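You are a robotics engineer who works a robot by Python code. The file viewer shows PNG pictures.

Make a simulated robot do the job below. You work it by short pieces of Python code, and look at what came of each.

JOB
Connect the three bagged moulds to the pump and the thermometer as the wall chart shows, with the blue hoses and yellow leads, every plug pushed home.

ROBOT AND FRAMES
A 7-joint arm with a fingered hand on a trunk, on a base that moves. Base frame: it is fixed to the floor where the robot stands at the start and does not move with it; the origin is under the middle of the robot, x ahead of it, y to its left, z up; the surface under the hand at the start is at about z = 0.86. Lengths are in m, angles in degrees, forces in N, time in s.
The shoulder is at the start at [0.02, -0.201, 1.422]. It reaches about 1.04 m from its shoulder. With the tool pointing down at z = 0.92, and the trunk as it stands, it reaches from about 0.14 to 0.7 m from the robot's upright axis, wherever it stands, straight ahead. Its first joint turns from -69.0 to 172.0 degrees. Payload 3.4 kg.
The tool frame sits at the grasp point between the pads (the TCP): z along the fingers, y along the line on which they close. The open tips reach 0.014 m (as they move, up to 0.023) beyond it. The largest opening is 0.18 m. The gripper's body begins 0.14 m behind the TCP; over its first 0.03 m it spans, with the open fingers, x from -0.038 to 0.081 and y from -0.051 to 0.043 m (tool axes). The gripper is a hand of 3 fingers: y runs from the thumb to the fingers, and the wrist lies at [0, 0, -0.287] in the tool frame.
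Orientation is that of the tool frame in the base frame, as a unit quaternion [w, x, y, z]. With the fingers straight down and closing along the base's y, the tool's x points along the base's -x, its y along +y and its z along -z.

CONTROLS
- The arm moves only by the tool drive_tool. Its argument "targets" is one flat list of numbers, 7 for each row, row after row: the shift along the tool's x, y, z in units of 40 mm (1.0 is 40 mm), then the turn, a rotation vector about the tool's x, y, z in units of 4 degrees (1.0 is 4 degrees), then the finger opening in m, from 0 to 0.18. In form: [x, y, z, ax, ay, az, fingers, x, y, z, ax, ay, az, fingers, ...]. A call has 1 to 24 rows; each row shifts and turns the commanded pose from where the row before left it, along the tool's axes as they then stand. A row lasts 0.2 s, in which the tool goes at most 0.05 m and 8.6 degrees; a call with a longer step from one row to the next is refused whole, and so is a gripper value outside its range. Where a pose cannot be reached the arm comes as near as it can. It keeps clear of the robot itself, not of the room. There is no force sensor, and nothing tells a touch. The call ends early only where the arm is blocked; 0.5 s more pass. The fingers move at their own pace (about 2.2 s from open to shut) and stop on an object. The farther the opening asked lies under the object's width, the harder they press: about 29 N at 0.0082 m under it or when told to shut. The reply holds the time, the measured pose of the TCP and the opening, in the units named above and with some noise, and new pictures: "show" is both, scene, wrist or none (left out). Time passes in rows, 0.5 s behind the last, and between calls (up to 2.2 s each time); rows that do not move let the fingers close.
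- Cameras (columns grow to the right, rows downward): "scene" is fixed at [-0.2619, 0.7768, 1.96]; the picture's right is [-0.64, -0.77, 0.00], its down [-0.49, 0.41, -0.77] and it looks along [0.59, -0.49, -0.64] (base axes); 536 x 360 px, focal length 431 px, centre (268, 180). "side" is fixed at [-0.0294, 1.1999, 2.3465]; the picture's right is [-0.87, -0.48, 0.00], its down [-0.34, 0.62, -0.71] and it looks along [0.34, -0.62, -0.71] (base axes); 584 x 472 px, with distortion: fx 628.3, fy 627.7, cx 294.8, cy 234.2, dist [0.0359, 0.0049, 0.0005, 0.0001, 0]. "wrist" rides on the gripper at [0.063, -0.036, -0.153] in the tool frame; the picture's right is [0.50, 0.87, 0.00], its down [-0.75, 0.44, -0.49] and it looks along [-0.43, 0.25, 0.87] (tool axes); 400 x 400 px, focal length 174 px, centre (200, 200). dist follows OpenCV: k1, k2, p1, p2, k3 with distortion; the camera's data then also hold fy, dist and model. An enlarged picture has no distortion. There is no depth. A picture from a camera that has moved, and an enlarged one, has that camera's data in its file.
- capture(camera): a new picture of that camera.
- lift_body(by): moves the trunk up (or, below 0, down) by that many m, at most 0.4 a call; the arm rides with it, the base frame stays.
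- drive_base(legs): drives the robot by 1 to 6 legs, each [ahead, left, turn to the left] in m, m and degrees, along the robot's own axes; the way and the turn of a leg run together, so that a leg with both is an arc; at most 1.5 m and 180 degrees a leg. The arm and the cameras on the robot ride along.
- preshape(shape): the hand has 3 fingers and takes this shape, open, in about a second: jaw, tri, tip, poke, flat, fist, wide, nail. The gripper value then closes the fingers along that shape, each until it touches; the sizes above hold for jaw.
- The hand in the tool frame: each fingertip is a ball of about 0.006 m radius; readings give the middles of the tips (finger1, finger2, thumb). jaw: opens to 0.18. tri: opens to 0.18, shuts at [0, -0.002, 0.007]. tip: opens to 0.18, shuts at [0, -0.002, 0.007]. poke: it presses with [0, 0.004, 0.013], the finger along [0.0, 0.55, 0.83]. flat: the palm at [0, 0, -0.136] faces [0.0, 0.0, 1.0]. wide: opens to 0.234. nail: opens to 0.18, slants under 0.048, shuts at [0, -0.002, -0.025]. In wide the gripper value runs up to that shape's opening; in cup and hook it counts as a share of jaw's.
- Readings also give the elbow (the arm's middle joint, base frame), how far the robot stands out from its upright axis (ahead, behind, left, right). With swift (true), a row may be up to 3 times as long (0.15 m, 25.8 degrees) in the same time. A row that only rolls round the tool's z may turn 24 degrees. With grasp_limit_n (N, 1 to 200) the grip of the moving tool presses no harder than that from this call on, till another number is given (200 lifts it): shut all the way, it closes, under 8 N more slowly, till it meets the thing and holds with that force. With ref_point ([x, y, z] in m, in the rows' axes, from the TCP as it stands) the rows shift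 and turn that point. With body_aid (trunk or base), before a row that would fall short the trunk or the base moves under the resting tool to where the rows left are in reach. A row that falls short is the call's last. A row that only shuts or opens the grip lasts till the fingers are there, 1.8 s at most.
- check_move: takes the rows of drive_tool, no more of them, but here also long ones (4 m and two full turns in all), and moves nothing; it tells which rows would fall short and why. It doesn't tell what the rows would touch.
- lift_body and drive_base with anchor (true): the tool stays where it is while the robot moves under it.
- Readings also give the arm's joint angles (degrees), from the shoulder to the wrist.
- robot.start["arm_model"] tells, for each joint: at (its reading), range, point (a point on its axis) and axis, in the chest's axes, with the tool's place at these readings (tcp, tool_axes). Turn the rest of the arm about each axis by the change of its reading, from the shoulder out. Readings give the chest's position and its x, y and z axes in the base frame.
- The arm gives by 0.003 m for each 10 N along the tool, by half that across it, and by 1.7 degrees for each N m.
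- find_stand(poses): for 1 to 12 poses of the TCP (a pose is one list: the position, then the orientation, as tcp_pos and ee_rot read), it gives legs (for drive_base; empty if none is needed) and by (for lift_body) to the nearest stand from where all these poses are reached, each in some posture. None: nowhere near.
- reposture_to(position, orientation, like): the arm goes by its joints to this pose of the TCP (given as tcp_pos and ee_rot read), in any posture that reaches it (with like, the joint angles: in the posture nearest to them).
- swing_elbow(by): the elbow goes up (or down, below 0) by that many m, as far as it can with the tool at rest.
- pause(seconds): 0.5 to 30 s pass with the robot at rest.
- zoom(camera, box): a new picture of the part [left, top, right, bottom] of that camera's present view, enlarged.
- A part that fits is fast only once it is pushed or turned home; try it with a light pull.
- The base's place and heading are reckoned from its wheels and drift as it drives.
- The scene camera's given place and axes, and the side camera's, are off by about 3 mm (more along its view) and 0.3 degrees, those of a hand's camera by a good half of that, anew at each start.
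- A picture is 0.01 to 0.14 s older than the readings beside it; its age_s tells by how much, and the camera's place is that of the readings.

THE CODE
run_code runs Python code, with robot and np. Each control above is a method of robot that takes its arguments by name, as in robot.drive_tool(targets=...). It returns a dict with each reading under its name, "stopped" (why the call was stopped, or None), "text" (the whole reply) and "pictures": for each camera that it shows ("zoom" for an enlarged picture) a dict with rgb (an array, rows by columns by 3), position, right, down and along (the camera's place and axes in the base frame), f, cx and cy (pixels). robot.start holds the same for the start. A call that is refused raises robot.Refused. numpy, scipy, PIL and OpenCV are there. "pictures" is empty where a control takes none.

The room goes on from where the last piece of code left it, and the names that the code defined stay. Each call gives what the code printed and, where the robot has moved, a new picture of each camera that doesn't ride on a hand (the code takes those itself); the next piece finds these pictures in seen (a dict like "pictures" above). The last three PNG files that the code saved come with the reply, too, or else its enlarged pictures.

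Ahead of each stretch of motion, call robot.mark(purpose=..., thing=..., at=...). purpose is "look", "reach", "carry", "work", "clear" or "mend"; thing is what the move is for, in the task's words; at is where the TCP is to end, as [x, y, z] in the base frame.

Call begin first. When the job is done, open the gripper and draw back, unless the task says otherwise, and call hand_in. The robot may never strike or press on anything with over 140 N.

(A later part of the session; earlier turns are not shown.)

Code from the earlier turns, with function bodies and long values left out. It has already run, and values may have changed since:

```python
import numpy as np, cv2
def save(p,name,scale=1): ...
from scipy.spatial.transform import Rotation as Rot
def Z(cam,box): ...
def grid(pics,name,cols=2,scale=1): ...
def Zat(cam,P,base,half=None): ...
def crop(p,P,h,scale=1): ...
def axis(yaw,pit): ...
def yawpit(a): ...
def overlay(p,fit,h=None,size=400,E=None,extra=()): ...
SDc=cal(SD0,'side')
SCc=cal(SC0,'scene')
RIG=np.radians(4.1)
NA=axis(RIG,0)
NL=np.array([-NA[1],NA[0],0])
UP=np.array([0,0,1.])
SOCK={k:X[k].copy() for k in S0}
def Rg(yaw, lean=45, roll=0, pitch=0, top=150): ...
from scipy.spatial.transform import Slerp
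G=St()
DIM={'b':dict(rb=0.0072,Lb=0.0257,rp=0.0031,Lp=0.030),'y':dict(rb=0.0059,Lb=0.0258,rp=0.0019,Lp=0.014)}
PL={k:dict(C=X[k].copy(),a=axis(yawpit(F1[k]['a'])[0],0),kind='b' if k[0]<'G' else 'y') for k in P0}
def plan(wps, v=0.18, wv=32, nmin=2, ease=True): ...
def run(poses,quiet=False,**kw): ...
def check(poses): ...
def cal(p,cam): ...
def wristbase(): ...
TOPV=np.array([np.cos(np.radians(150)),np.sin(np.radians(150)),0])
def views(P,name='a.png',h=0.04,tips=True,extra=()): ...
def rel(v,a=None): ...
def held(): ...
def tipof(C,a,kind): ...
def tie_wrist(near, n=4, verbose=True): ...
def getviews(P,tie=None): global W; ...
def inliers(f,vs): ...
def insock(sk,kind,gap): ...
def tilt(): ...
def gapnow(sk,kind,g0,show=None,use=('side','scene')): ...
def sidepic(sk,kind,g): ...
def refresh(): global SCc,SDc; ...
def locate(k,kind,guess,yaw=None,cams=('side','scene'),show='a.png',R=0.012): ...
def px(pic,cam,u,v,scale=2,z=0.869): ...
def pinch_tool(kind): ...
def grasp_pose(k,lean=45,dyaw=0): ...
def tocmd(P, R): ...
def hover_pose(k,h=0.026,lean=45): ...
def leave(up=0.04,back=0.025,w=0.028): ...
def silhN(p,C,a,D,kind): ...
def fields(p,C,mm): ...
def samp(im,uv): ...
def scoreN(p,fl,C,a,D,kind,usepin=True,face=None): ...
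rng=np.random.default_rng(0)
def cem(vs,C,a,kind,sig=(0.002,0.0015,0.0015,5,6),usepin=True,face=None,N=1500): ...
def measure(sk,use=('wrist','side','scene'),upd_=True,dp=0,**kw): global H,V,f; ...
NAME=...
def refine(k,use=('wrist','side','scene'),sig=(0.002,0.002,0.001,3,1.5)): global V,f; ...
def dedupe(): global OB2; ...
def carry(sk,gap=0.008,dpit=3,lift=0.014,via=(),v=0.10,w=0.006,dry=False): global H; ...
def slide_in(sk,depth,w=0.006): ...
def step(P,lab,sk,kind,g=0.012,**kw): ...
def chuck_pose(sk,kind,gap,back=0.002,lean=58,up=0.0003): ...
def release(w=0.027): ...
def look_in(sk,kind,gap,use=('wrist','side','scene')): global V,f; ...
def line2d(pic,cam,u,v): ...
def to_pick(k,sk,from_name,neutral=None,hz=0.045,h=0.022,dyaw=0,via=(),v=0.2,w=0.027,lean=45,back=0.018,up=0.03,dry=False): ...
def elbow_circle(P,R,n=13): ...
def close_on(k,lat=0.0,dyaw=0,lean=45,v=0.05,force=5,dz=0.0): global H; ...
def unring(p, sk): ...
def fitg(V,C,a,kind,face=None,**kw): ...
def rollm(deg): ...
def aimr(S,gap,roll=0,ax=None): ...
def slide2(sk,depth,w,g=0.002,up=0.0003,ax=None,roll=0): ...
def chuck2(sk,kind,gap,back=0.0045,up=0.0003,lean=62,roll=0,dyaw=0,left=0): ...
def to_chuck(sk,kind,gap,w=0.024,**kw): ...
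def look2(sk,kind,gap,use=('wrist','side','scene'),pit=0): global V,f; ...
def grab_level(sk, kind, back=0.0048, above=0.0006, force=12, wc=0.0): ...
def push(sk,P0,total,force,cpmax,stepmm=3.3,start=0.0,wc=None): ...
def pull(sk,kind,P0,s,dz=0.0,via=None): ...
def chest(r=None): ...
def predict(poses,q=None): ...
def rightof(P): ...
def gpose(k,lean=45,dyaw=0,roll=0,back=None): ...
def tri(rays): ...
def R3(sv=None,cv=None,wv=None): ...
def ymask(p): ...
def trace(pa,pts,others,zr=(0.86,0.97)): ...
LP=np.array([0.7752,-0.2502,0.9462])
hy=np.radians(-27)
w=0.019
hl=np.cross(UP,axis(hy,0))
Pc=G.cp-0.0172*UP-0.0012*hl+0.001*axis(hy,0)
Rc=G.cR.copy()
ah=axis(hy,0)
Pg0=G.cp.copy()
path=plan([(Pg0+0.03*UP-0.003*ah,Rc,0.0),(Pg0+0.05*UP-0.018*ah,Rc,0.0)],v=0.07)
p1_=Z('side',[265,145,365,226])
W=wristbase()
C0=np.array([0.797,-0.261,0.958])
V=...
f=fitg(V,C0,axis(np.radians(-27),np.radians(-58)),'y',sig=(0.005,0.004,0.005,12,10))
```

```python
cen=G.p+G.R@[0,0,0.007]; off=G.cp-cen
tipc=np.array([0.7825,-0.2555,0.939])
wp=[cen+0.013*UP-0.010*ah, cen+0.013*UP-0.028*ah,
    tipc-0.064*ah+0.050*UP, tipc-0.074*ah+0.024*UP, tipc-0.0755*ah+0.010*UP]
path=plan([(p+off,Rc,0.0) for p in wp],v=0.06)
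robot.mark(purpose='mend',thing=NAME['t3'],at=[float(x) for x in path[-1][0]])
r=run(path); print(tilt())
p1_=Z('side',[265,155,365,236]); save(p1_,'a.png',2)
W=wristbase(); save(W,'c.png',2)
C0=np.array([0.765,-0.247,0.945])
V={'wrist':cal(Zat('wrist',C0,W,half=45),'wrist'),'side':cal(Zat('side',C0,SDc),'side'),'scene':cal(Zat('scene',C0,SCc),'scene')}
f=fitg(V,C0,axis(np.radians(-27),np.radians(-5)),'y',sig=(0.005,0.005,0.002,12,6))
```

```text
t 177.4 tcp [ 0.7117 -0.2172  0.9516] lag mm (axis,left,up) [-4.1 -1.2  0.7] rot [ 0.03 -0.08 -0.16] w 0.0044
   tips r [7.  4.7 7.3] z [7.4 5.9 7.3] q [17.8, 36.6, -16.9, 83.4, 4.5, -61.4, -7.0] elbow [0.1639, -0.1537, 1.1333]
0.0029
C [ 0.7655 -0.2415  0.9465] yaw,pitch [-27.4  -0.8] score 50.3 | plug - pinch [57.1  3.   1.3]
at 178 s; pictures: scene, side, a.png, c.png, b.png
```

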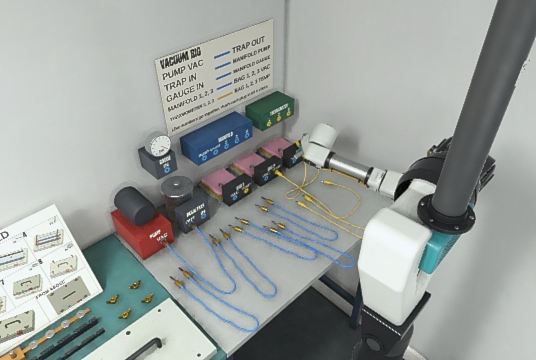

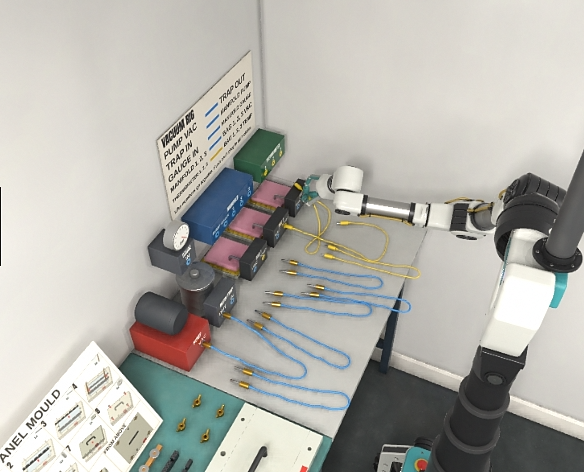

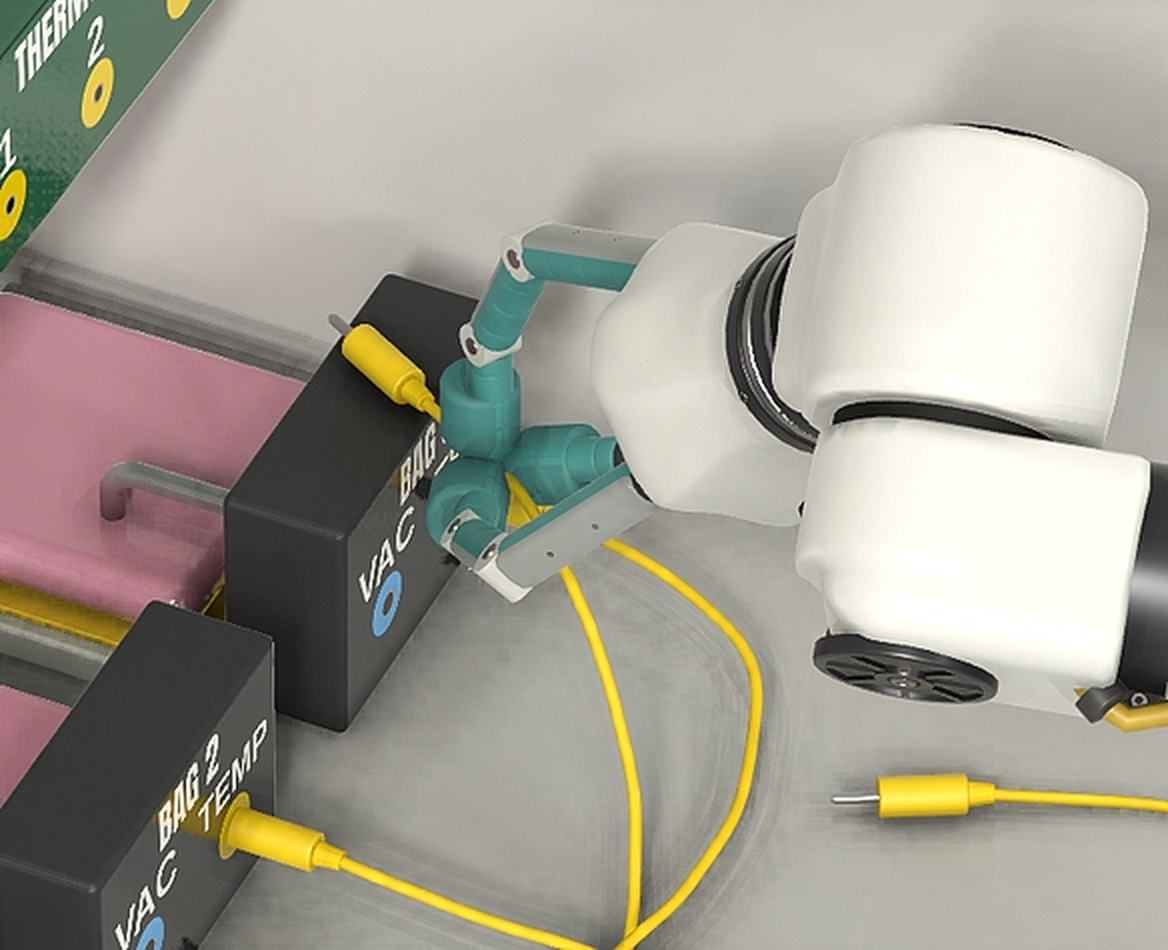

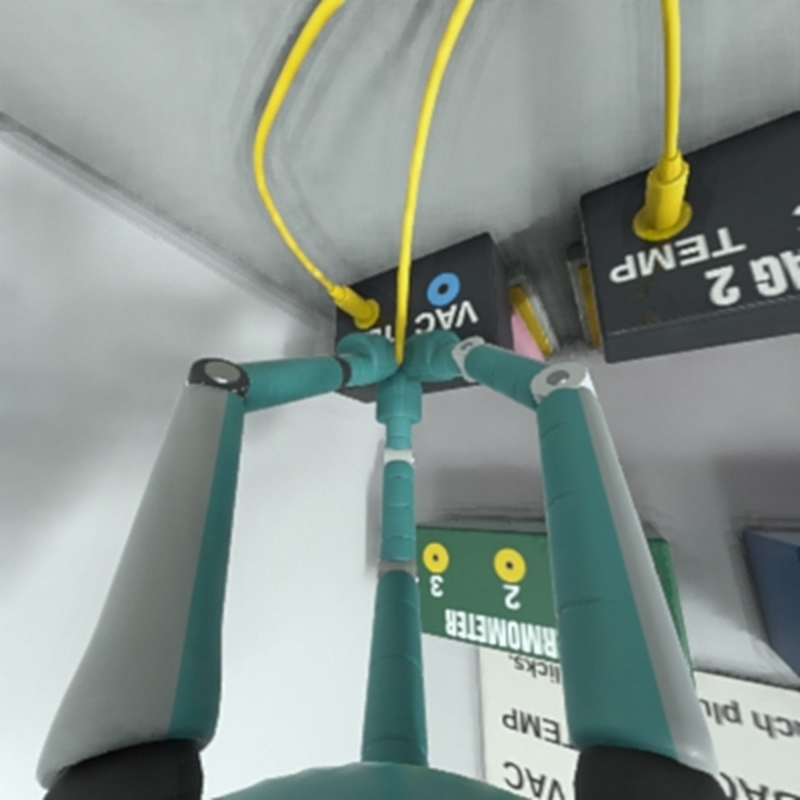

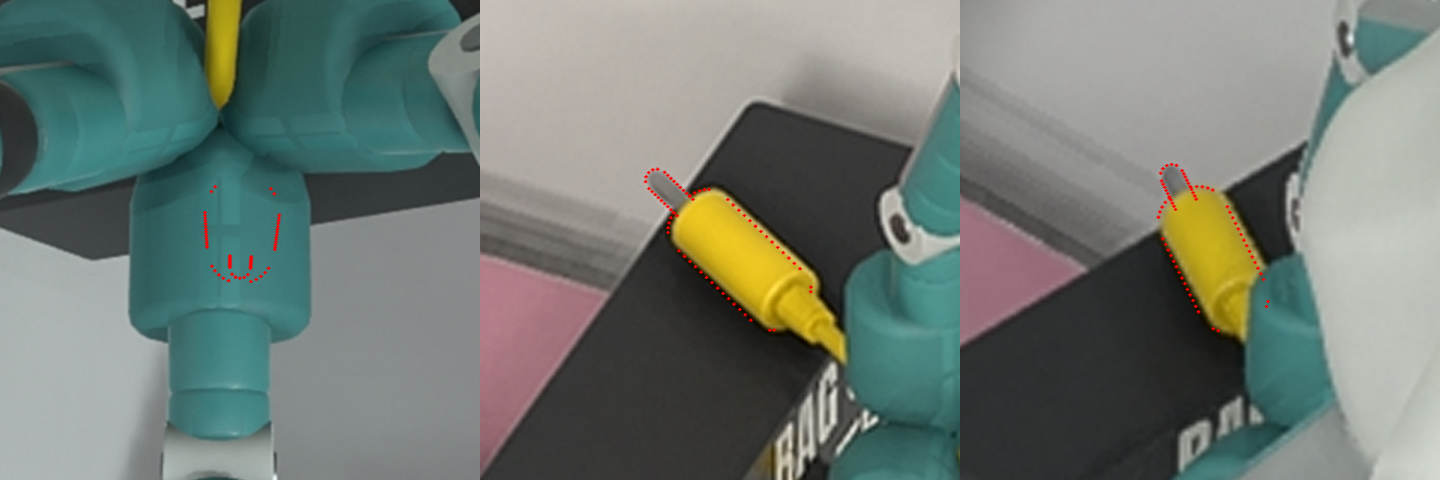

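```python
PL['M2']=dict(C=np.array([0.7655,-0.2430,0.9447]),a=axis(np.radians(-27),0),kind='y')
P1=G.cp-0.009*UP+0.0015*ah
run(plan([(P1,Rc,0.0)],v=0.03)+[(P1,Rc,0.02)],quiet=True)
Pg,Rp=grasp_pose('M2',45,0); Ph,Rh=tocmd(Pg+0.017*UP-0.005*ah,Rp)
path=plan([(P1+0.022*UP+0.008*ah,Rc,0.023),(Ph+0.004*UP-0.012*ah,Rh,0.024),(Ph,Rh,0.024)],v=0.08)
robot.mark(purpose='mend',thing=NAME['t3'],at=[float(x) for x in Ph])
r=run(path); print(tilt())
refine('M2',sig=(0.004,0.004,0.001,8,3))
p1_=Z('side',[265,155,365,236]); save(p1_,'a.png',2)
```

```text
t 180.8 tcp [ 0.7557 -0.2398  0.9724] lag mm (axis,left,up) [-6.6 -1.3  2.7] rot [ 0.06 -0.16 -0.31] w 0.0236
   tips r [18.6 18.4 18. ] z [8.7 6.9 6.9] q [26.8, 36.3, -19.0, 73.5, 8.0, -58.9, -11.6] elbow [0.2084, -0.1435, 1.1538]
0.0033
wrist tie [-0.1  1.5 -1.3] [('y3', np.float64(0.79)), ('v3', np.float64(1.0)), ('t3', np.float64(1.0)), ('t2', np.float64(1.0))]
C [ 0.7651 -0.2425  0.9485] yaw,pitch [-21.8   7.6] score 40.2 | plug - pinch [  9.4   1.  -12. ]
moved [-0.6  0.3  3.8]
at 181 s; pictures: scene, side, b.png, a.png
```

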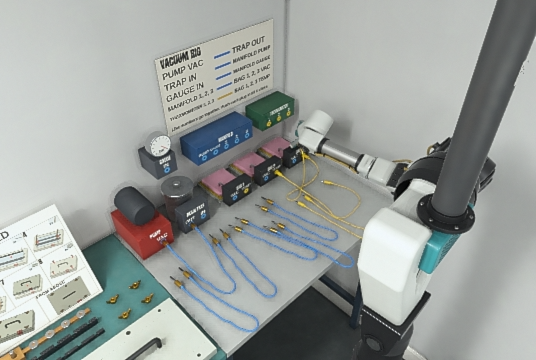

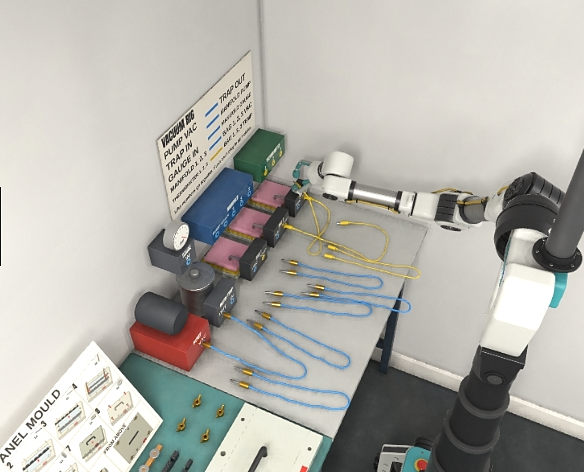

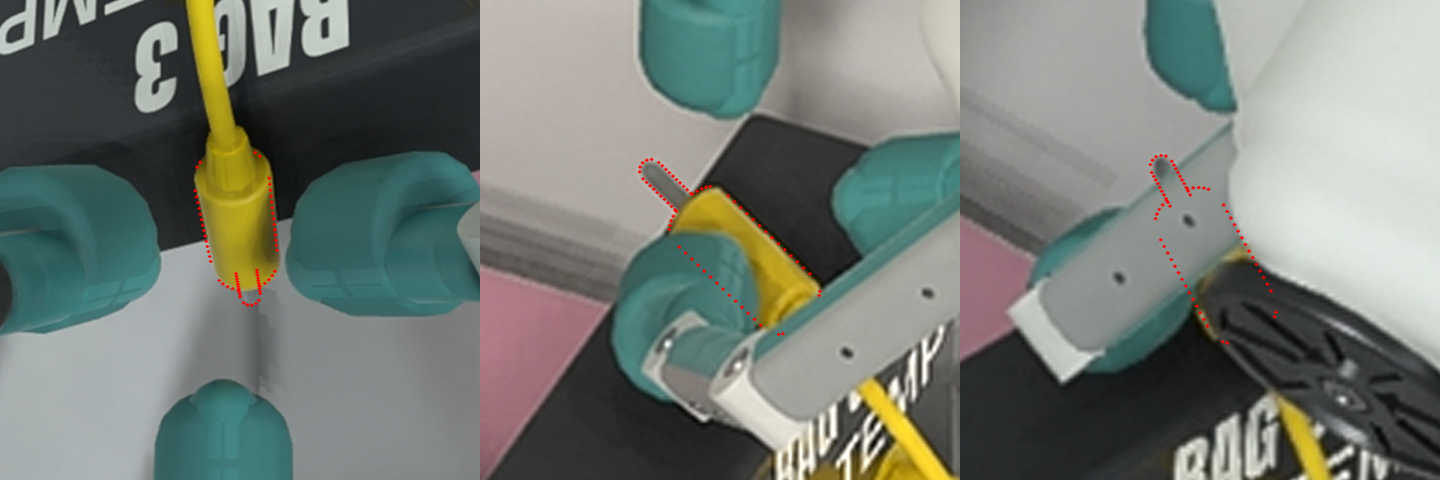

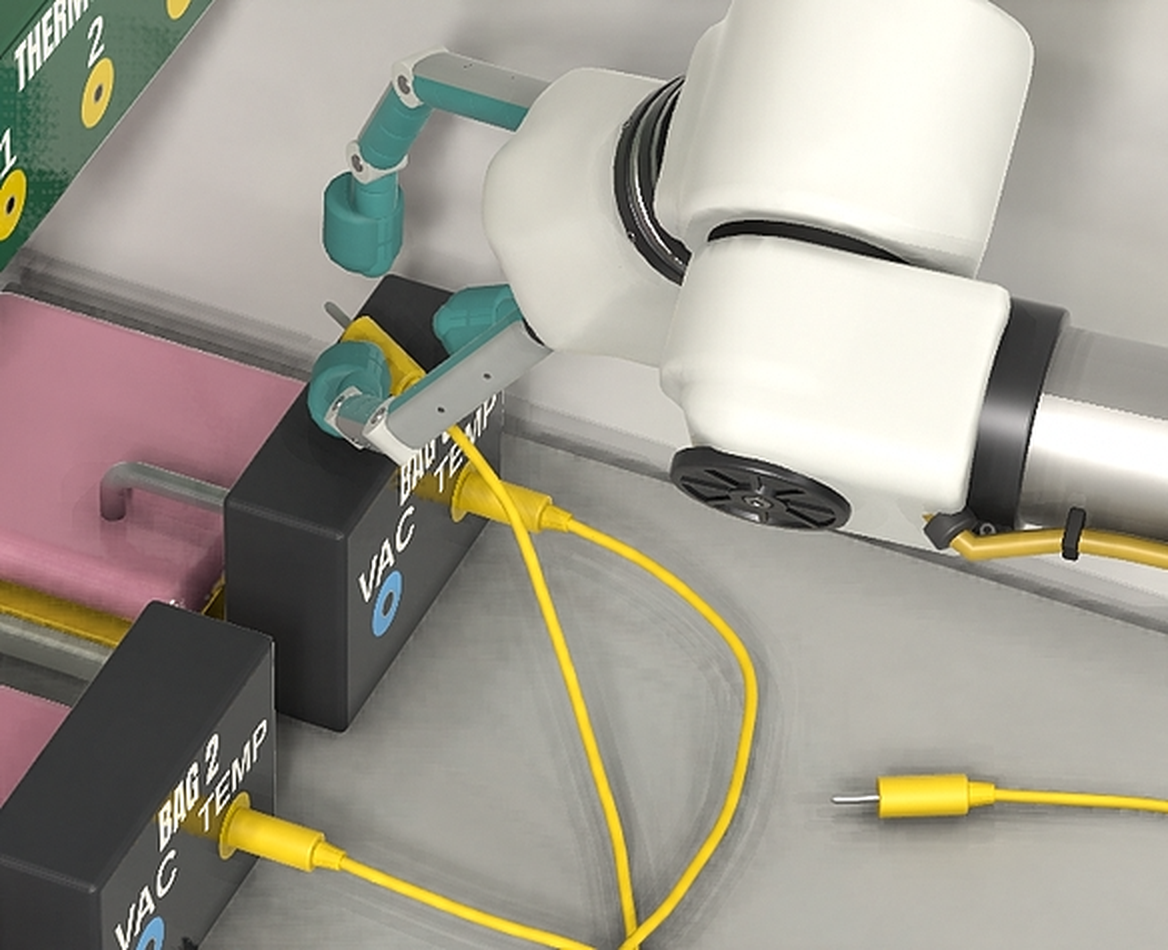

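```python
f=fitg(V,f['C'],f['a'],'y',sig=(0.001,0.001,0.0015,3,5))
C,a=f['C'].copy(),f['a'].copy(); hy=yawpit(a)[0]; Rl=Rg(hy,60); w=0.021; rr=0.0039+0.575*w
mid=C-0.0068*a; mid[2]=0.9452
Pl=mid-Rl@(-TOPV*rr/2+np.array([0,0,0.007]))
Pc,Rc=tocmd(Pl,Rl); Rs=Slerp([0,1],Rot.from_matrix([G.cR,Rc]))
path=plan([(Pc+0.008*UP,Rs([0.9]).as_matrix()[0],0.023),(Pc,Rc,w)],v=0.04,wv=22)
robot.mark(purpose='mend',thing=NAME['t3'],at=[float(x) for x in Pc])
r=run(path); print(tilt(),r['stands out'])
V=getviews(C); f=fitg(V,C,a,'y',sig=(0.002,0.002,0.0015,4,5))
pm=G.p+G.R@(-TOPV*rr/2+np.array([0,0,0.007])); print('lower tips z',pm[2],'plug-pinch',rel(f['C']-pm,f['a']))
```

```text
C [ 0.7647 -0.2421  0.9488] yaw,pitch [-21.4   8.3] score 47.6 | plug - pinch [  8.8   1.2 -11.7]
t 182.5 tcp [ 0.7575 -0.238   0.9583] lag mm (axis,left,up) [-5.4 -0.9  4.6] rot [-0.39 -0.13 -0.27] w 0.0213
   tips r [16.5 17.  16.1] z [6.7 7.5 6.9] q [16.9, 34.1, -15.3, 71.8, -11.4, -37.5, -2.4] elbow [0.1639, -0.1391, 1.1253]
0.0024 [0.742, 0.278, 0.256, 0.612]
wrist tie [ 0.3 -0.7 -1.5] [('y3', np.float64(0.79)), ('v3', np.float64(1.0)), ('t3', np.float64(0.73)), ('t2', np.float64(1.0))]
C [ 0.7641 -0.2412  0.9489] yaw,pitch [-21.4   9.7] score 71.2 | plug - pinch [ 5.2 -0.1  0.4]
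lower tips z 0.9476146877733936 plug-pinch [5.  0.1 0.5]
at 182 s; pictures: scene, side, b.png
```

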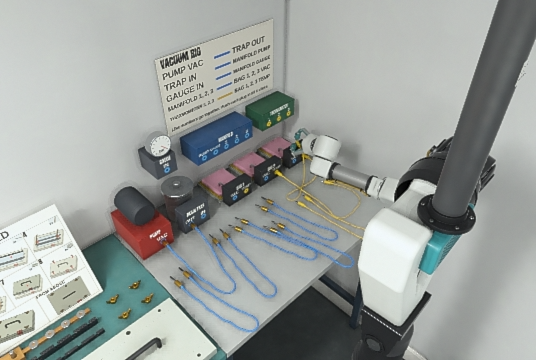

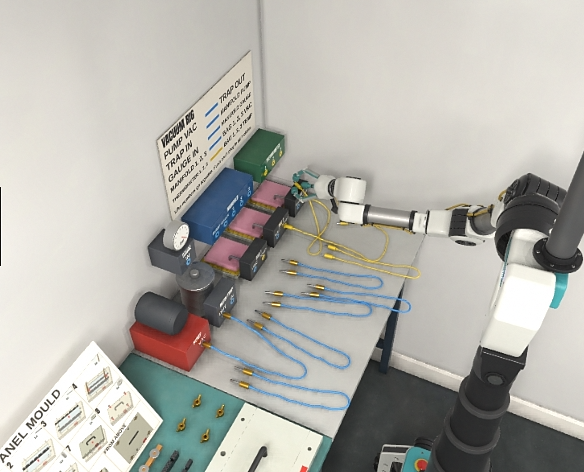

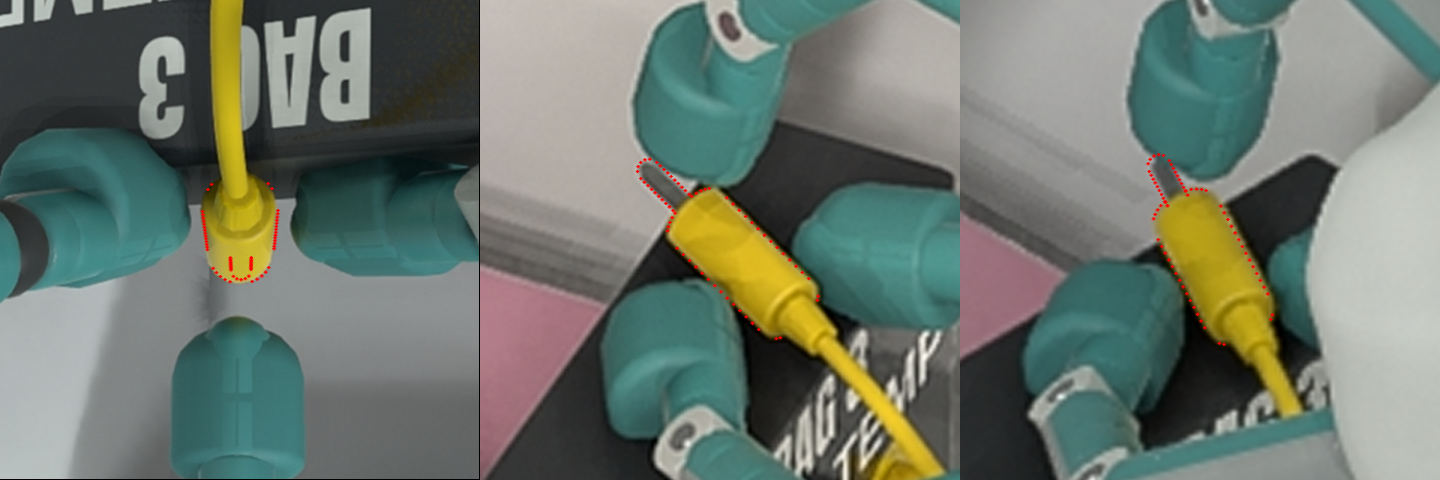

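```python
Pc=G.cp+0.0015*axis(hy,0); Rc=G.cR.copy(); C,a=f['C'].copy(),f['a'].copy()
r=run([(Pc,Rc,0.016),(Pc-0.0008*UP,Rc,0.008),(Pc-0.0008*UP,Rc,0.008)],grasp_limit_n=8); print(tilt())
wristbase(); H=dict(C=G.R.T@(C-G.p),a=G.R.T@a,kind='y')
def inpinch():
    rr=np.hypot(G.tips[:,0],G.tips[:,1]); rs=(rr[0]+rr[2])/2
    C,a=held(); pm=G.p+G.R@(-TOPV*rs/2+np.array([0,0,0.007])); tp=G.p+G.R@(TOPV*rr[1]+np.array([0,0,0.007]))
    print('   plug-pinch',rel(C-pm,a),'top finger-plug',rel(tp-C,a))
f=measure(None,sig=(0.002,0.002,0.002,4,5)); inpinch()
```

```text
t 183.5 tcp [ 0.759  -0.2373  0.9558] lag mm (axis,left,up) [-5.3  0.3  2.9] rot [-0.39  0.07 -0.37] w 0.014
   tips r [11.7  7.2 10.7] z [7.3 5.1 5.9] q [17.2, 34.0, -15.4, 71.2, -11.4, -37.3, -2.4] elbow [0.1629, -0.1365, 1.1219]
0.0025
wrist tie [ 1.  -0.4 -1.2] [('y3', np.float64(0.79)), ('v3', np.float64(1.0)), ('t3', np.float64(0.71)), ('t2', np.float64(1.0))]
C [ 0.7652 -0.2418  0.9479] yaw,pitch [-23.6   4.7] score 56.7 | plug - pinch [ 4.2 -0.4 -0.1]
in hand change [ 0.1 -0.3  0.2] lean_eff 55.2 dw [0.  0.  0.1]
   plug-pinch [3.9 0.5 0.3] top finger-plug [ 3.4 -0.1 10.2]
at 184 s; pictures: scene, side, b.png
```

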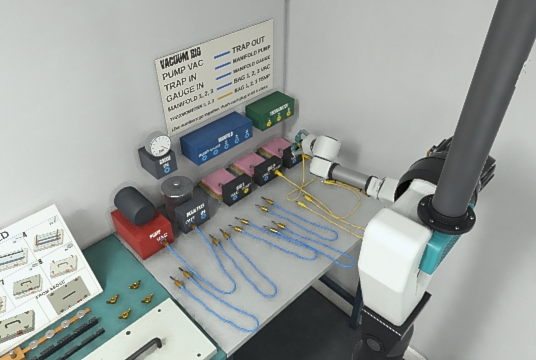

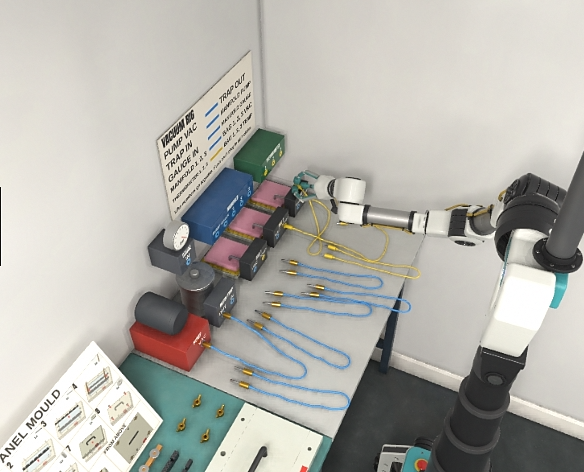

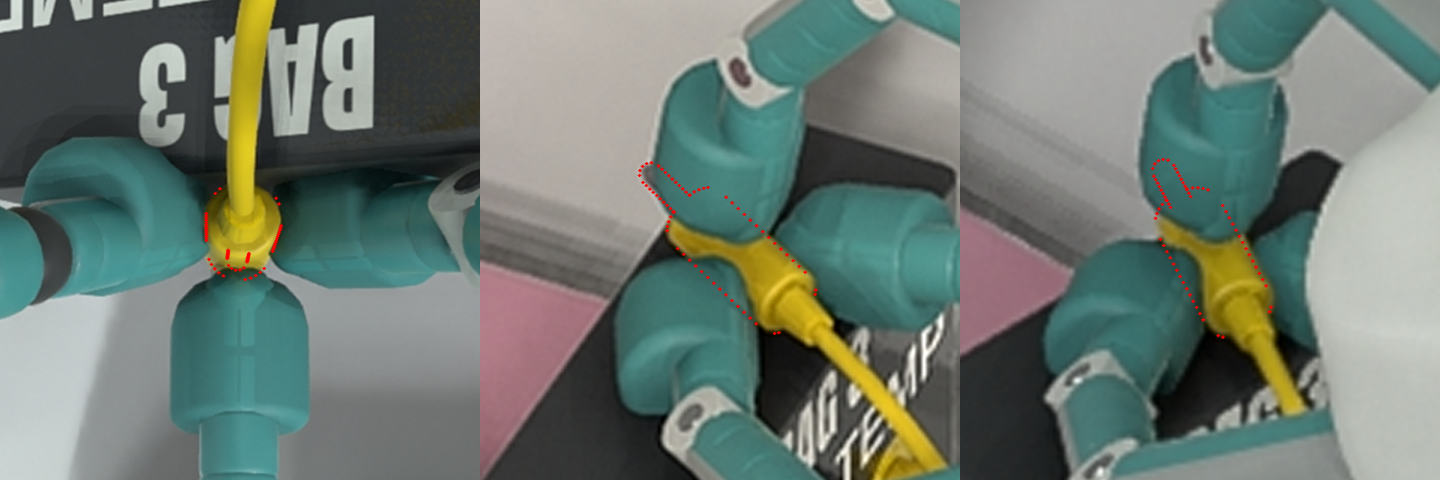

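```python
def carry2(sk,gap=0.008,lift=0.014,via=(),v=0.10,roll=0,ax=None,dP=np.zeros(3),dry=False,purpose='carry'):
    w=G.cw; P,R=aimr(SOCK[sk],gap,roll,ax); P=P+dP
    P1=G.cp+lift*UP; R1=G.cR.copy()
    wps=[(P1,R1,w)]+[(np.array(p_),Slerp([0,1],Rot.from_matrix([R1,R]))([fr]).as_matrix()[0],w) for p_,fr in via]+[(P,R,w)]
    path=plan(wps,v=v); path+=[path[-1]]
    q,e,wr=predict(path); print('end',P.round(3),'q',q,'elbow',e,rightof(e),'wrist max right',max(rightof(P_-0.287*R_[:,2]) for P_,R_,_ in path))
    if dry: check(path); return path
    robot.mark(purpose=purpose,thing=NAME[sk],at=[float(x) for x in P])
    r=run(path); print(r['stands out'],tilt()); return r
r=carry2('t3',0.007,0.02,via=[((0.778,-0.248,1.035),0.85)],roll=-9,ax=axis(np.radians(3.5),0),dP=0.002*UP+0.001*NL,v=0.09)
f=measure('t3',sig=(0.003,0.002,0.002,4,5)); inpinch()
```

```text
end [ 0.801 -0.25   1.06 ] q [ 35.4  58.  -40.4  73.9  42.9 -30.3 -43.4] elbow [ 0.2   -0.243  1.256] 0.52 wrist max right 0.578
t 185.9 tcp [ 0.7963 -0.2525  1.0611] lag mm (axis,left,up) [-5.1 -2.1  1.1] rot [-0.33 -0.14 -0.36] w 0.0148
   tips r [11.4  6.5 11.3] z [5.5 5.5 6.2] q [32.4, 59.1, -37.8, 77.6, 39.1, -31.4, -39.8] elbow [0.1894, -0.2486, 1.2529]
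[0.771, 0.278, 0.256, 0.666] 0.0031
wrist tie [-0.9 -0.3 -1.5] [('t2', np.float64(0.58)), ('m3', np.float64(1.0))]
C [ 0.8027 -0.2538  1.053 ] yaw,pitch [2.7 0.2] score 49.3 | plug - pinch [ 5.4 -0.6 -1.3]
tip - socket [-6.3 -0.6  0.5] front-socket [-20.3  -0.3   0.5]
in hand change [ 0.6 -1.1 -0.6] lean_eff 55.2 dw [-0.  -0.1 -0. ]
   plug-pinch [ 4.6 -0.5 -0.4] top finger-plug [ 2.3  2.5 10.2]
at 186 s; pictures: scene, side, b.png
```

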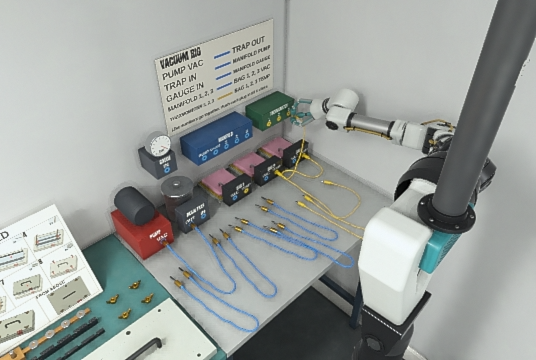

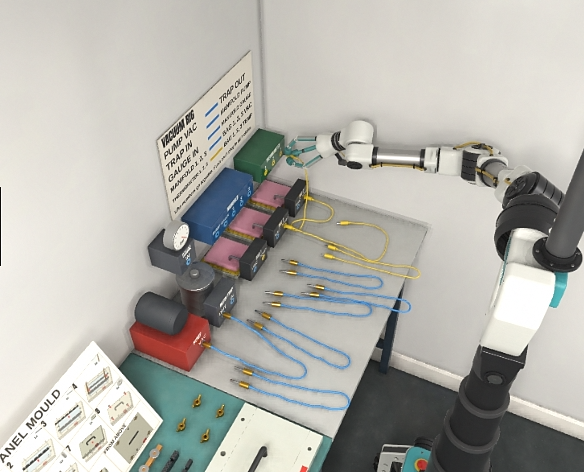

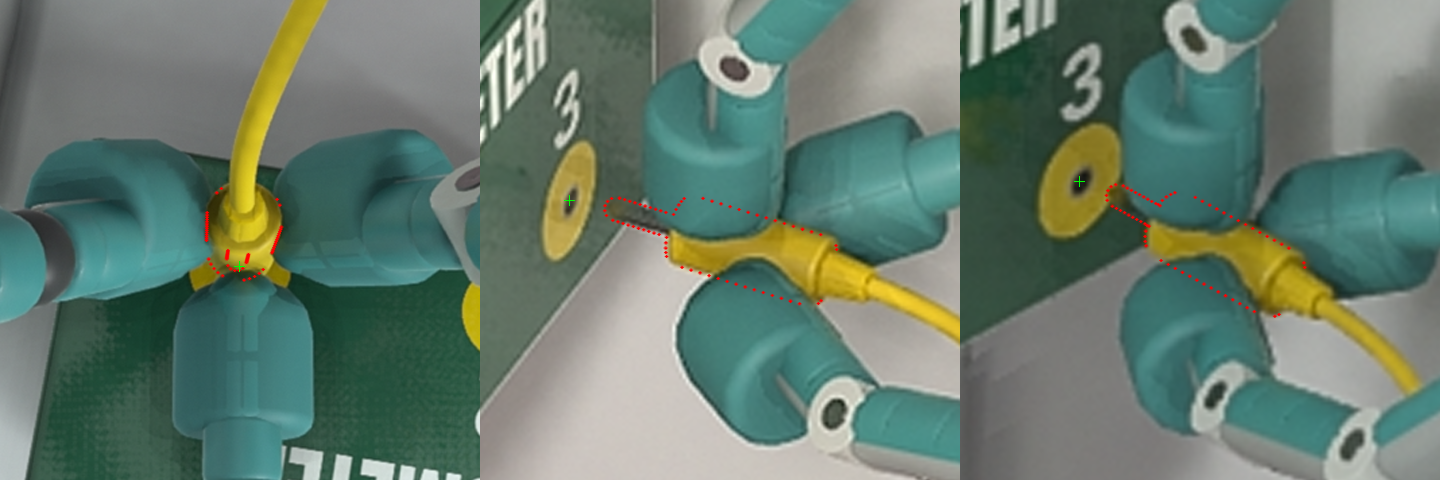

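```python
P0=G.cp+0.0004*NL-0.0003*UP; Rc=G.cR.copy(); w=G.cw
robot.mark(purpose='work',thing=NAME['t3'],at=[float(x) for x in P0+0.0095*NA])
r=run([(P0+s*NA,Rc,w) for s in (0.003,0.0055,0.0075,0.0095)]); print(tilt())
f=measure('t3',sig=(0.003,0.002,0.002,4,5)); inpinch()
```

```text
t 187.3 tcp [ 0.8049 -0.2511  1.0603] lag mm (axis,left,up) [-5.9 -1.7  0.6] rot [-0.33 -0.14 -0.36] w 0.0147
   tips r [10.3  7.7 13.8] z [5.8 5.3 5. ] q [34.4, 57.8, -38.8, 75.4, 40.0, -31.5, -41.5] elbow [0.2007, -0.2402, 1.2538]
0.0032
wrist tie [-0.9  0.1 -1.5] [('t2', np.float64(0.54)), ('m3', np.float64(0.79))]
C [ 0.812  -0.253   1.0526] yaw,pitch [3.9 1.6] score 49.4 | plug - pinch [ 5.6  0.6 -0.9]
tip - socket [3.  0.1 0.7] front-socket [-11.    0.1   0.3]
in hand change [-0.4 -0.1  0.5] lean_eff 53.6 dw [-0.  -0.1  0.2]
   plug-pinch [ 4.4 -0.7  0.3] top finger-plug [ 3.7  2.7 10.6]
at 187 s; pictures: scene, side, b.png
```

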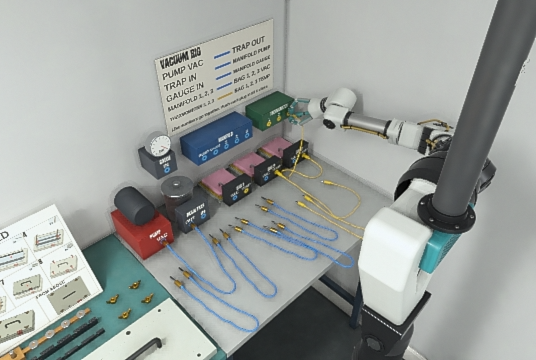

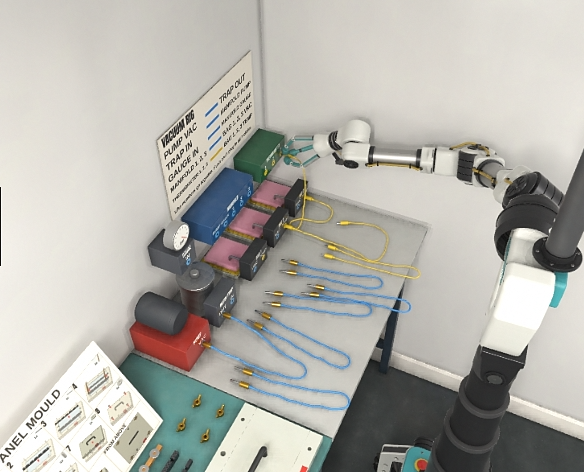

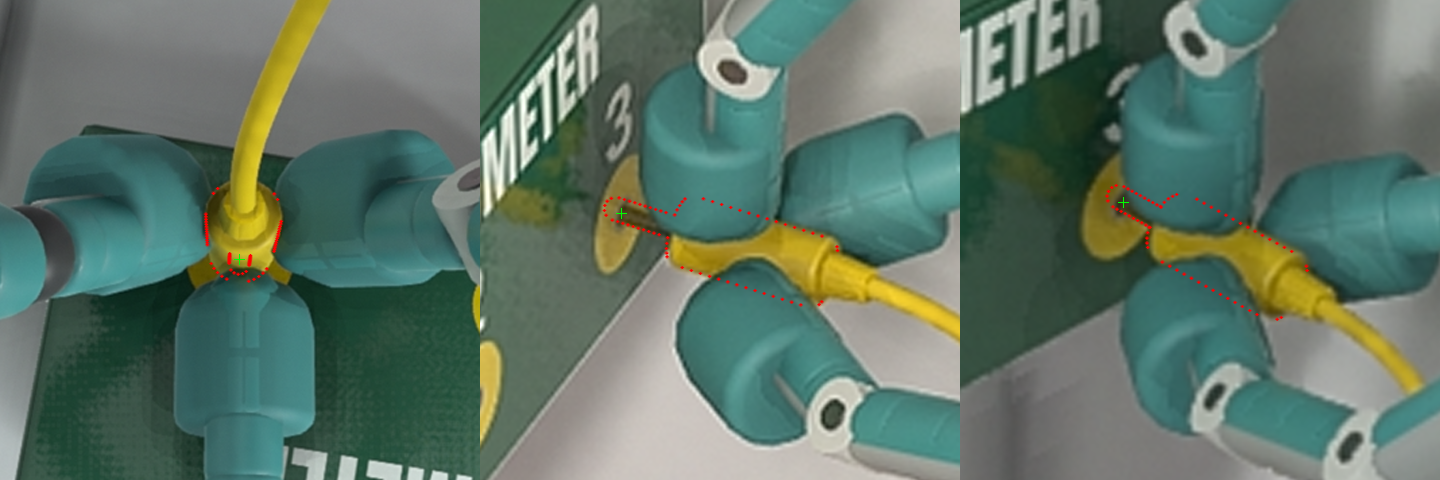

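```python
r=run([(P0+s*NA-0.0004*UP,Rc,w) for s in (0.0115,0.014)],grasp_limit_n=11); print(tilt())
f=measure('t3',sig=(0.003,0.002,0.002,4,5)); inpinch()
```

```text
t 188.4 tcp [ 0.8096 -0.2511  1.0615] lag mm (axis,left,up) [-5.8 -2.   2.2] rot [-0.28 -0.13 -0.46] w 0.0143
   tips r [8.9 0.9 9.1] z [5.9 0.8 5.8] q [35.5, 57.2, -39.2, 74.3, 40.6, -31.6, -42.5] elbow [0.2051, -0.2406, 1.2515]
0.0027
wrist tie [-0.2  0.2 -0.9] [('t2', np.float64(0.46))]
C [ 0.814  -0.2536  1.0463] yaw,pitch [ 0.9 -6.1] score 45.2 | plug - pinch [ 3.5 -1.8 -8.3]
tip - socket [ 4.7 -2.  -9.2] front-socket [-9.2 -1.2 -7.7]
in hand change [-1.8 -0.6 -6.9] lean_eff 61.5 dw [-0.  -0.1 -0. ]
   plug-pinch [ 2.6 -1.4 -7.5] top finger-plug [-0.1  2.4 12.2]
at 189 s; pictures: scene, side, b.png
```

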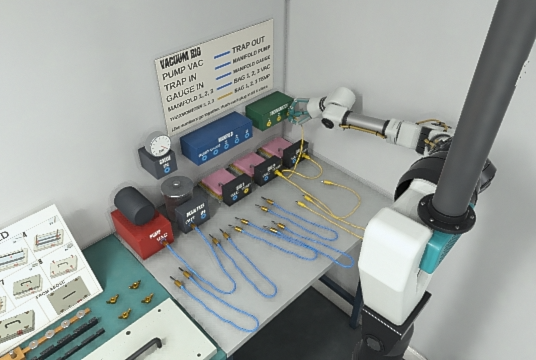

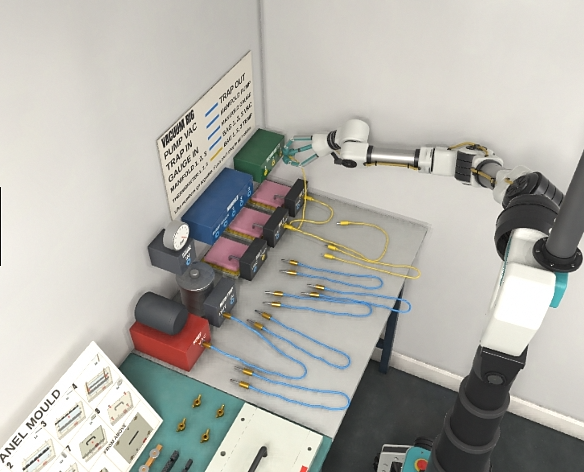

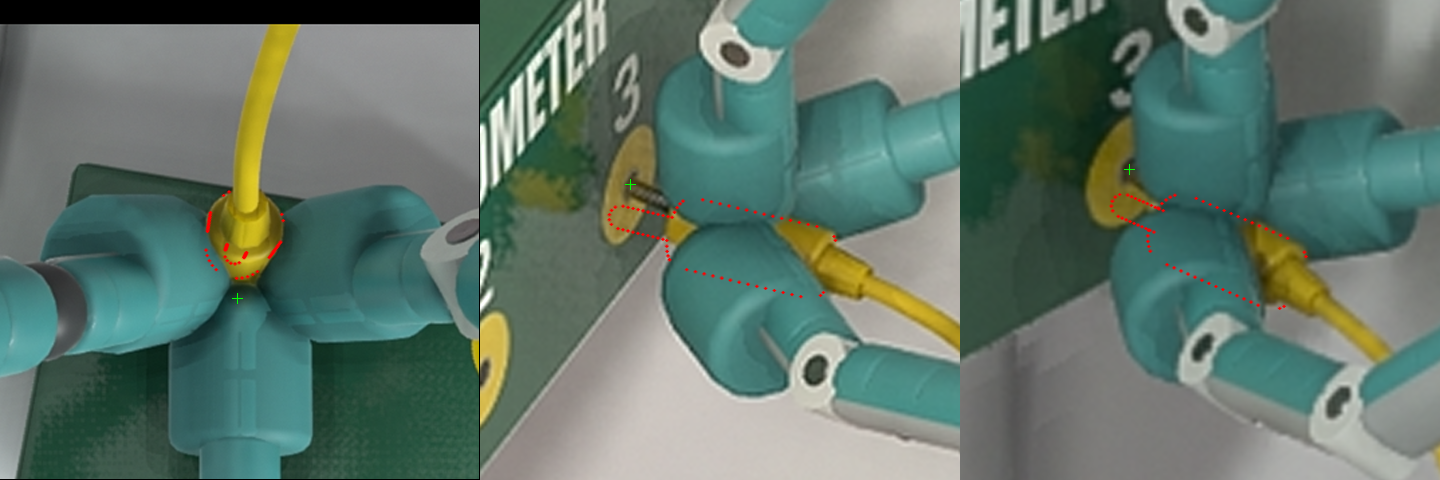

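```python
g=look2('t3','y',0.0105,pit=15)
ps=[crop(V[c],SOCK['t3']-0.012*NA-0.003*UP,int(0.026*V[c]['f']/((SOCK['t3']-V[c]['position'])@V[c]['along'])),5) for c in ('side','scene')]
grid(ps,'c.png',2)
```

```text
wrist tie [-0.2  0.2 -0.9] [('t2', np.float64(0.46))]
C [ 0.8144 -0.2532  1.049 ] yaw,pitch [4.2 8.1] score 45.2 | plug - pinch [ 2.1 -1.6 -6.2]
front-socket [-8.8 -0.2 -1.7] centroid: along body 1.6 off plug axis [1.8 8.4] off socket axis [1.6 5.1] cmd-meas [ 6.5  2.1 -2.3] tilt 0.0027
at 189 s; pictures: b.png, c.png
```

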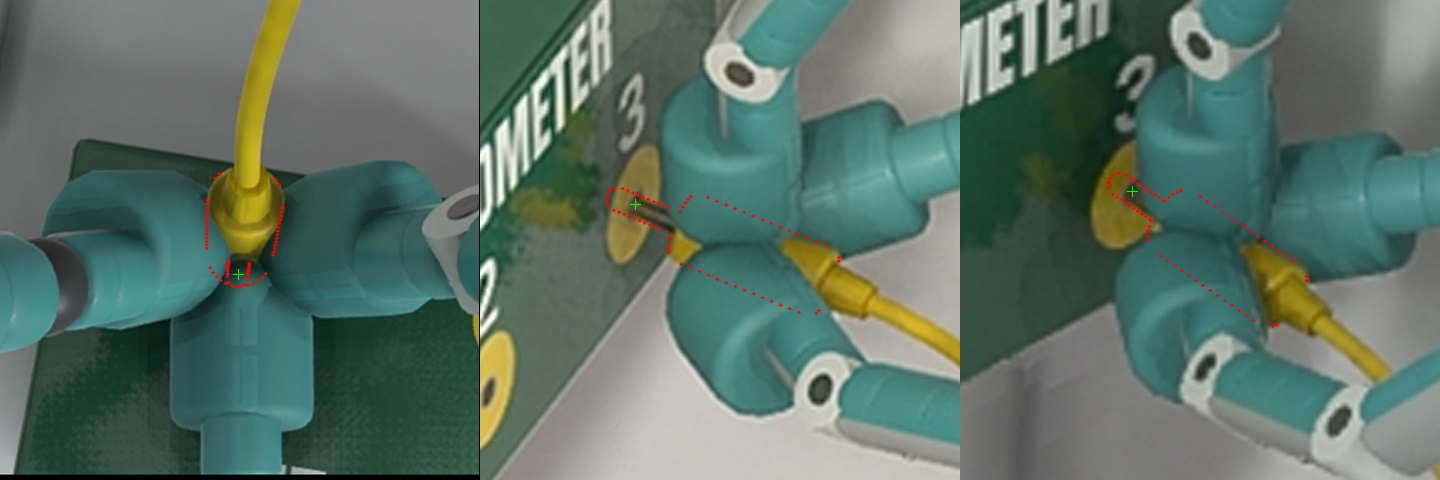

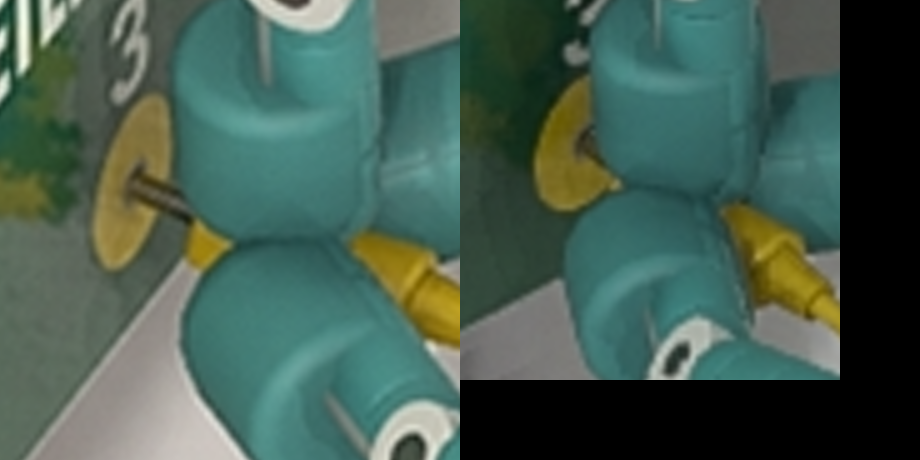

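```python
for ln in (62,70,78):
    P,R=chuck2('t3','y',0.009,up=-0.004,roll=-9,dyaw=-1,lean=ln); print(ln,predict(plan([(*tocmd(P,R),0.024)],v=0.05)))
r=to_chuck('t3','y',0.009,up=-0.0042,roll=-9,dyaw=-1,lean=68)
print(r['stands out'])
g=look2('t3','y',0.009,pit=9)
```

```text
62 (array([ 28.8,  53.4, -33.3,  71.4,  29.8, -22.2, -36.4]), array([ 0.192, -0.23 ,  1.219]), array([ 0.555, -0.246,  1.183]))
70 (array([ 23.1,  48.9, -25.4,  68.4,  21.7, -12. , -35.7]), array([ 0.179, -0.214,  1.189]), array([ 0.539, -0.252,  1.146]))
78 (array([ 20.6,  43.6, -18.7,  63.6,  18.3,  -1.1, -39.8]), array([ 0.174, -0.191,  1.163]), array([ 0.528, -0.259,  1.107]))
t 190.4 tcp [ 0.8047 -0.2528  1.0501] lag mm (axis,left,up) [-4.8 -1.8  1.4] rot [-0.39  0.12 -0.09] w 0.0228
   tips r [18.4 18.6 18. ] z [7.4 6.9 7.2] q [21.9, 50.5, -24.8, 72.2, 21.3, -16.2, -34.4] elbow [0.1693, -0.2162, 1.1939]
[0.787, 0.278, 0.256, 0.669]
wrist tie [ 0.1 -2.2 -1.8] [('t3', np.float64(0.79)), ('t2', np.float64(1.0)), ('m3', np.float64(0.69))]
C [ 0.8118 -0.2506  1.0509] yaw,pitch [7.3 8.6] score 47.6 | plug - pinch [ 5.5  3.2 10. ]
front-socket [-11.3   3.4   0.2] centroid: along body -1.2 off plug axis [-2.2 -2.3] off socket axis [ 0.4 -4.2] cmd-meas [ 4.8  1.8 -2.3] tilt 0.003
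at 190 s; pictures: scene, side, b.png
```

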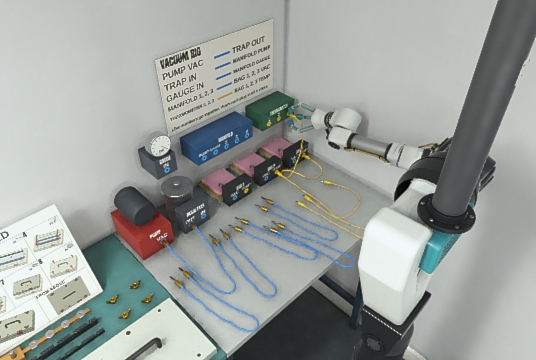

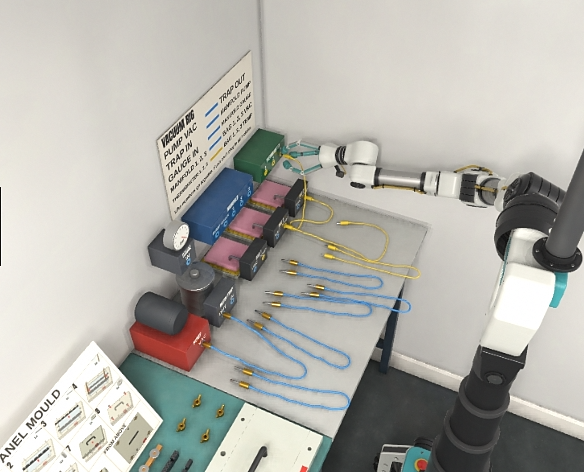

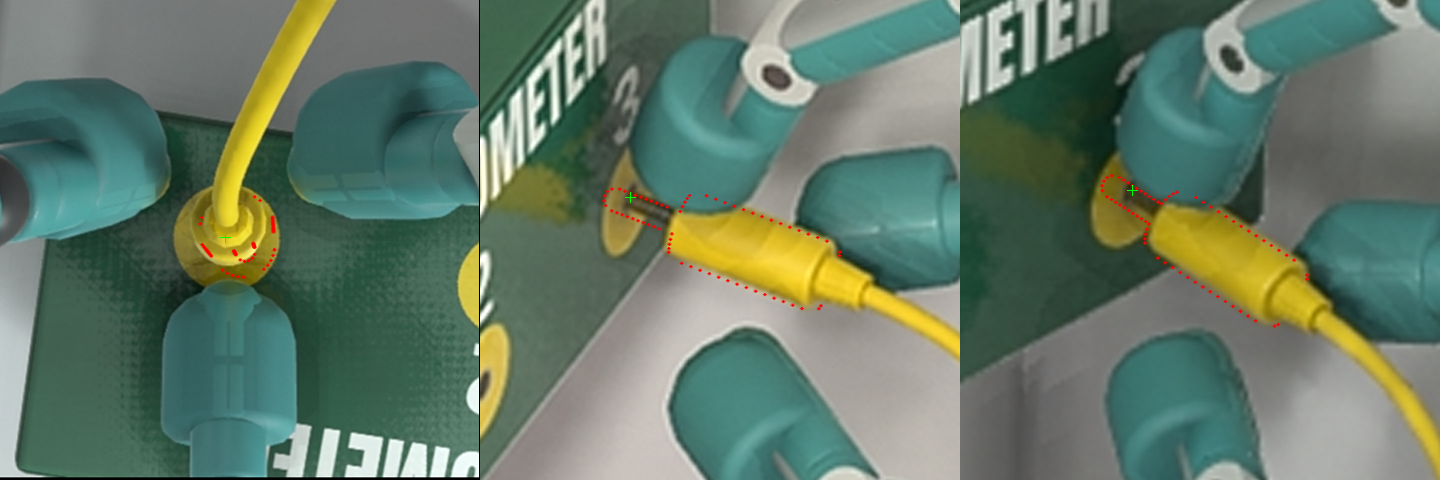

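```python
def fit_in(V,sk,kind,gap,pit=0,use=('wrist','side','scene'),sig=(0.003,3,5,0.0004,0.0005),N=1200):
    D=DIM[kind]; S=SOCK[sk]; vs=[V[c] for c in use]
    if kind=='y':
        for p in V.values():
            if '_ur' not in p: unring(p,sk); p['_ur']=1
    sg=np.array([sig[0],np.radians(sig[1]),np.radians(sig[2]),sig[3],sig[4],0.0003,0.0003]); mu=np.zeros(7); cov=np.eye(7)*1.3
    def mk(x):
        y=RIG+x[:,1]; pt=np.radians(pit)+x[:,2]; A=np.stack([np.cos(y)*np.cos(pt),np.sin(y)*np.cos(pt),np.sin(pt)],1)
        return S+np.outer(x[:,3],NL)+np.outer(x[:,4],UP)-A*(gap+x[:,0]+D['Lb']/2)[:,None],A
    C0=mk(np.zeros((1,7)))[0][0]
    for mm in (1.1,1.1,0.8,0.8,0.55,0.55,0.4,0.4):
        fls=[fields(p,C0,mm) for p in vs]
        z=rng.multivariate_normal(mu,cov,N); x=z*sg; Cs,A=mk(x)
        s=-0.5*(z**2).sum(1)*1.0
        for p,fl in zip(vs,fls): s=s+scoreN(p,fl,Cs+(np.outer(x[:,5],NL)+np.outer(x[:,6],UP) if p['f']<1500 else 0),A,D,kind,True,S)
        el=np.argsort(-s)[:N//12]; w=np.linspace(1,0.2,len(el)); w/=w.sum()
        mu=w@z[el]; d=z[el]-mu; cov=1.5*(d*w[:,None]).T@d+np.eye(7)*1e-3
    x=(mu*sg)[None]; Cs,A=mk(x)
    return dict(C=Cs[0],a=A[0],D=D,kind=kind,score=s[el[0]],gap=gap+x[0,0],mouth=(1000*x[0,3:5]).round(1))
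def look3(sk,kind,gap,pit=0,use=None,new=True,show='b.png'):
    global V,f
    use=use or (('side','scene') if kind=='y' else ('wrist','side','scene'))
    if new: V=getviews(insock(sk,kind,gap))
    f=fit_in(V,sk,kind,gap,pit,use)
    if show: grid([overlay(p,f,size=480,extra=[SOCK[sk]]) for p in V.values()],show,3)
    cen=G.p+G.R@[0,0,0.007]; t=(cen-f['C'])@f['a']; d=rel(cen-(f['C']+t*f['a'])); G.cen=cen
    print('gap',round(1000*f['gap'],1),'yaw,pit',np.degrees(yawpit(f['a'])).round(1),'mouth',f['mouth'],'score',round(f['score'],1),'| centroid along',round(1000*t,1),'off plug',d[1:],'off socket',rel(cen-SOCK[sk])[1:],'cmd-meas',rel(G.cp-G.p),'tilt',tilt())
    return f['gap']
g=look3('t3','y',0.009,pit=5,new=False)
```

```text
gap 9.0 yaw,pit [4.3 8.6] mouth [ 0.2 -0.3] score 30.4 | centroid along -3.2 off plug [ 0.3 -0.2] off socket [ 0.4 -4.2] cmd-meas [ 4.8  1.8 -2.3] tilt 0.003
at 190 s; pictures: b.png
```

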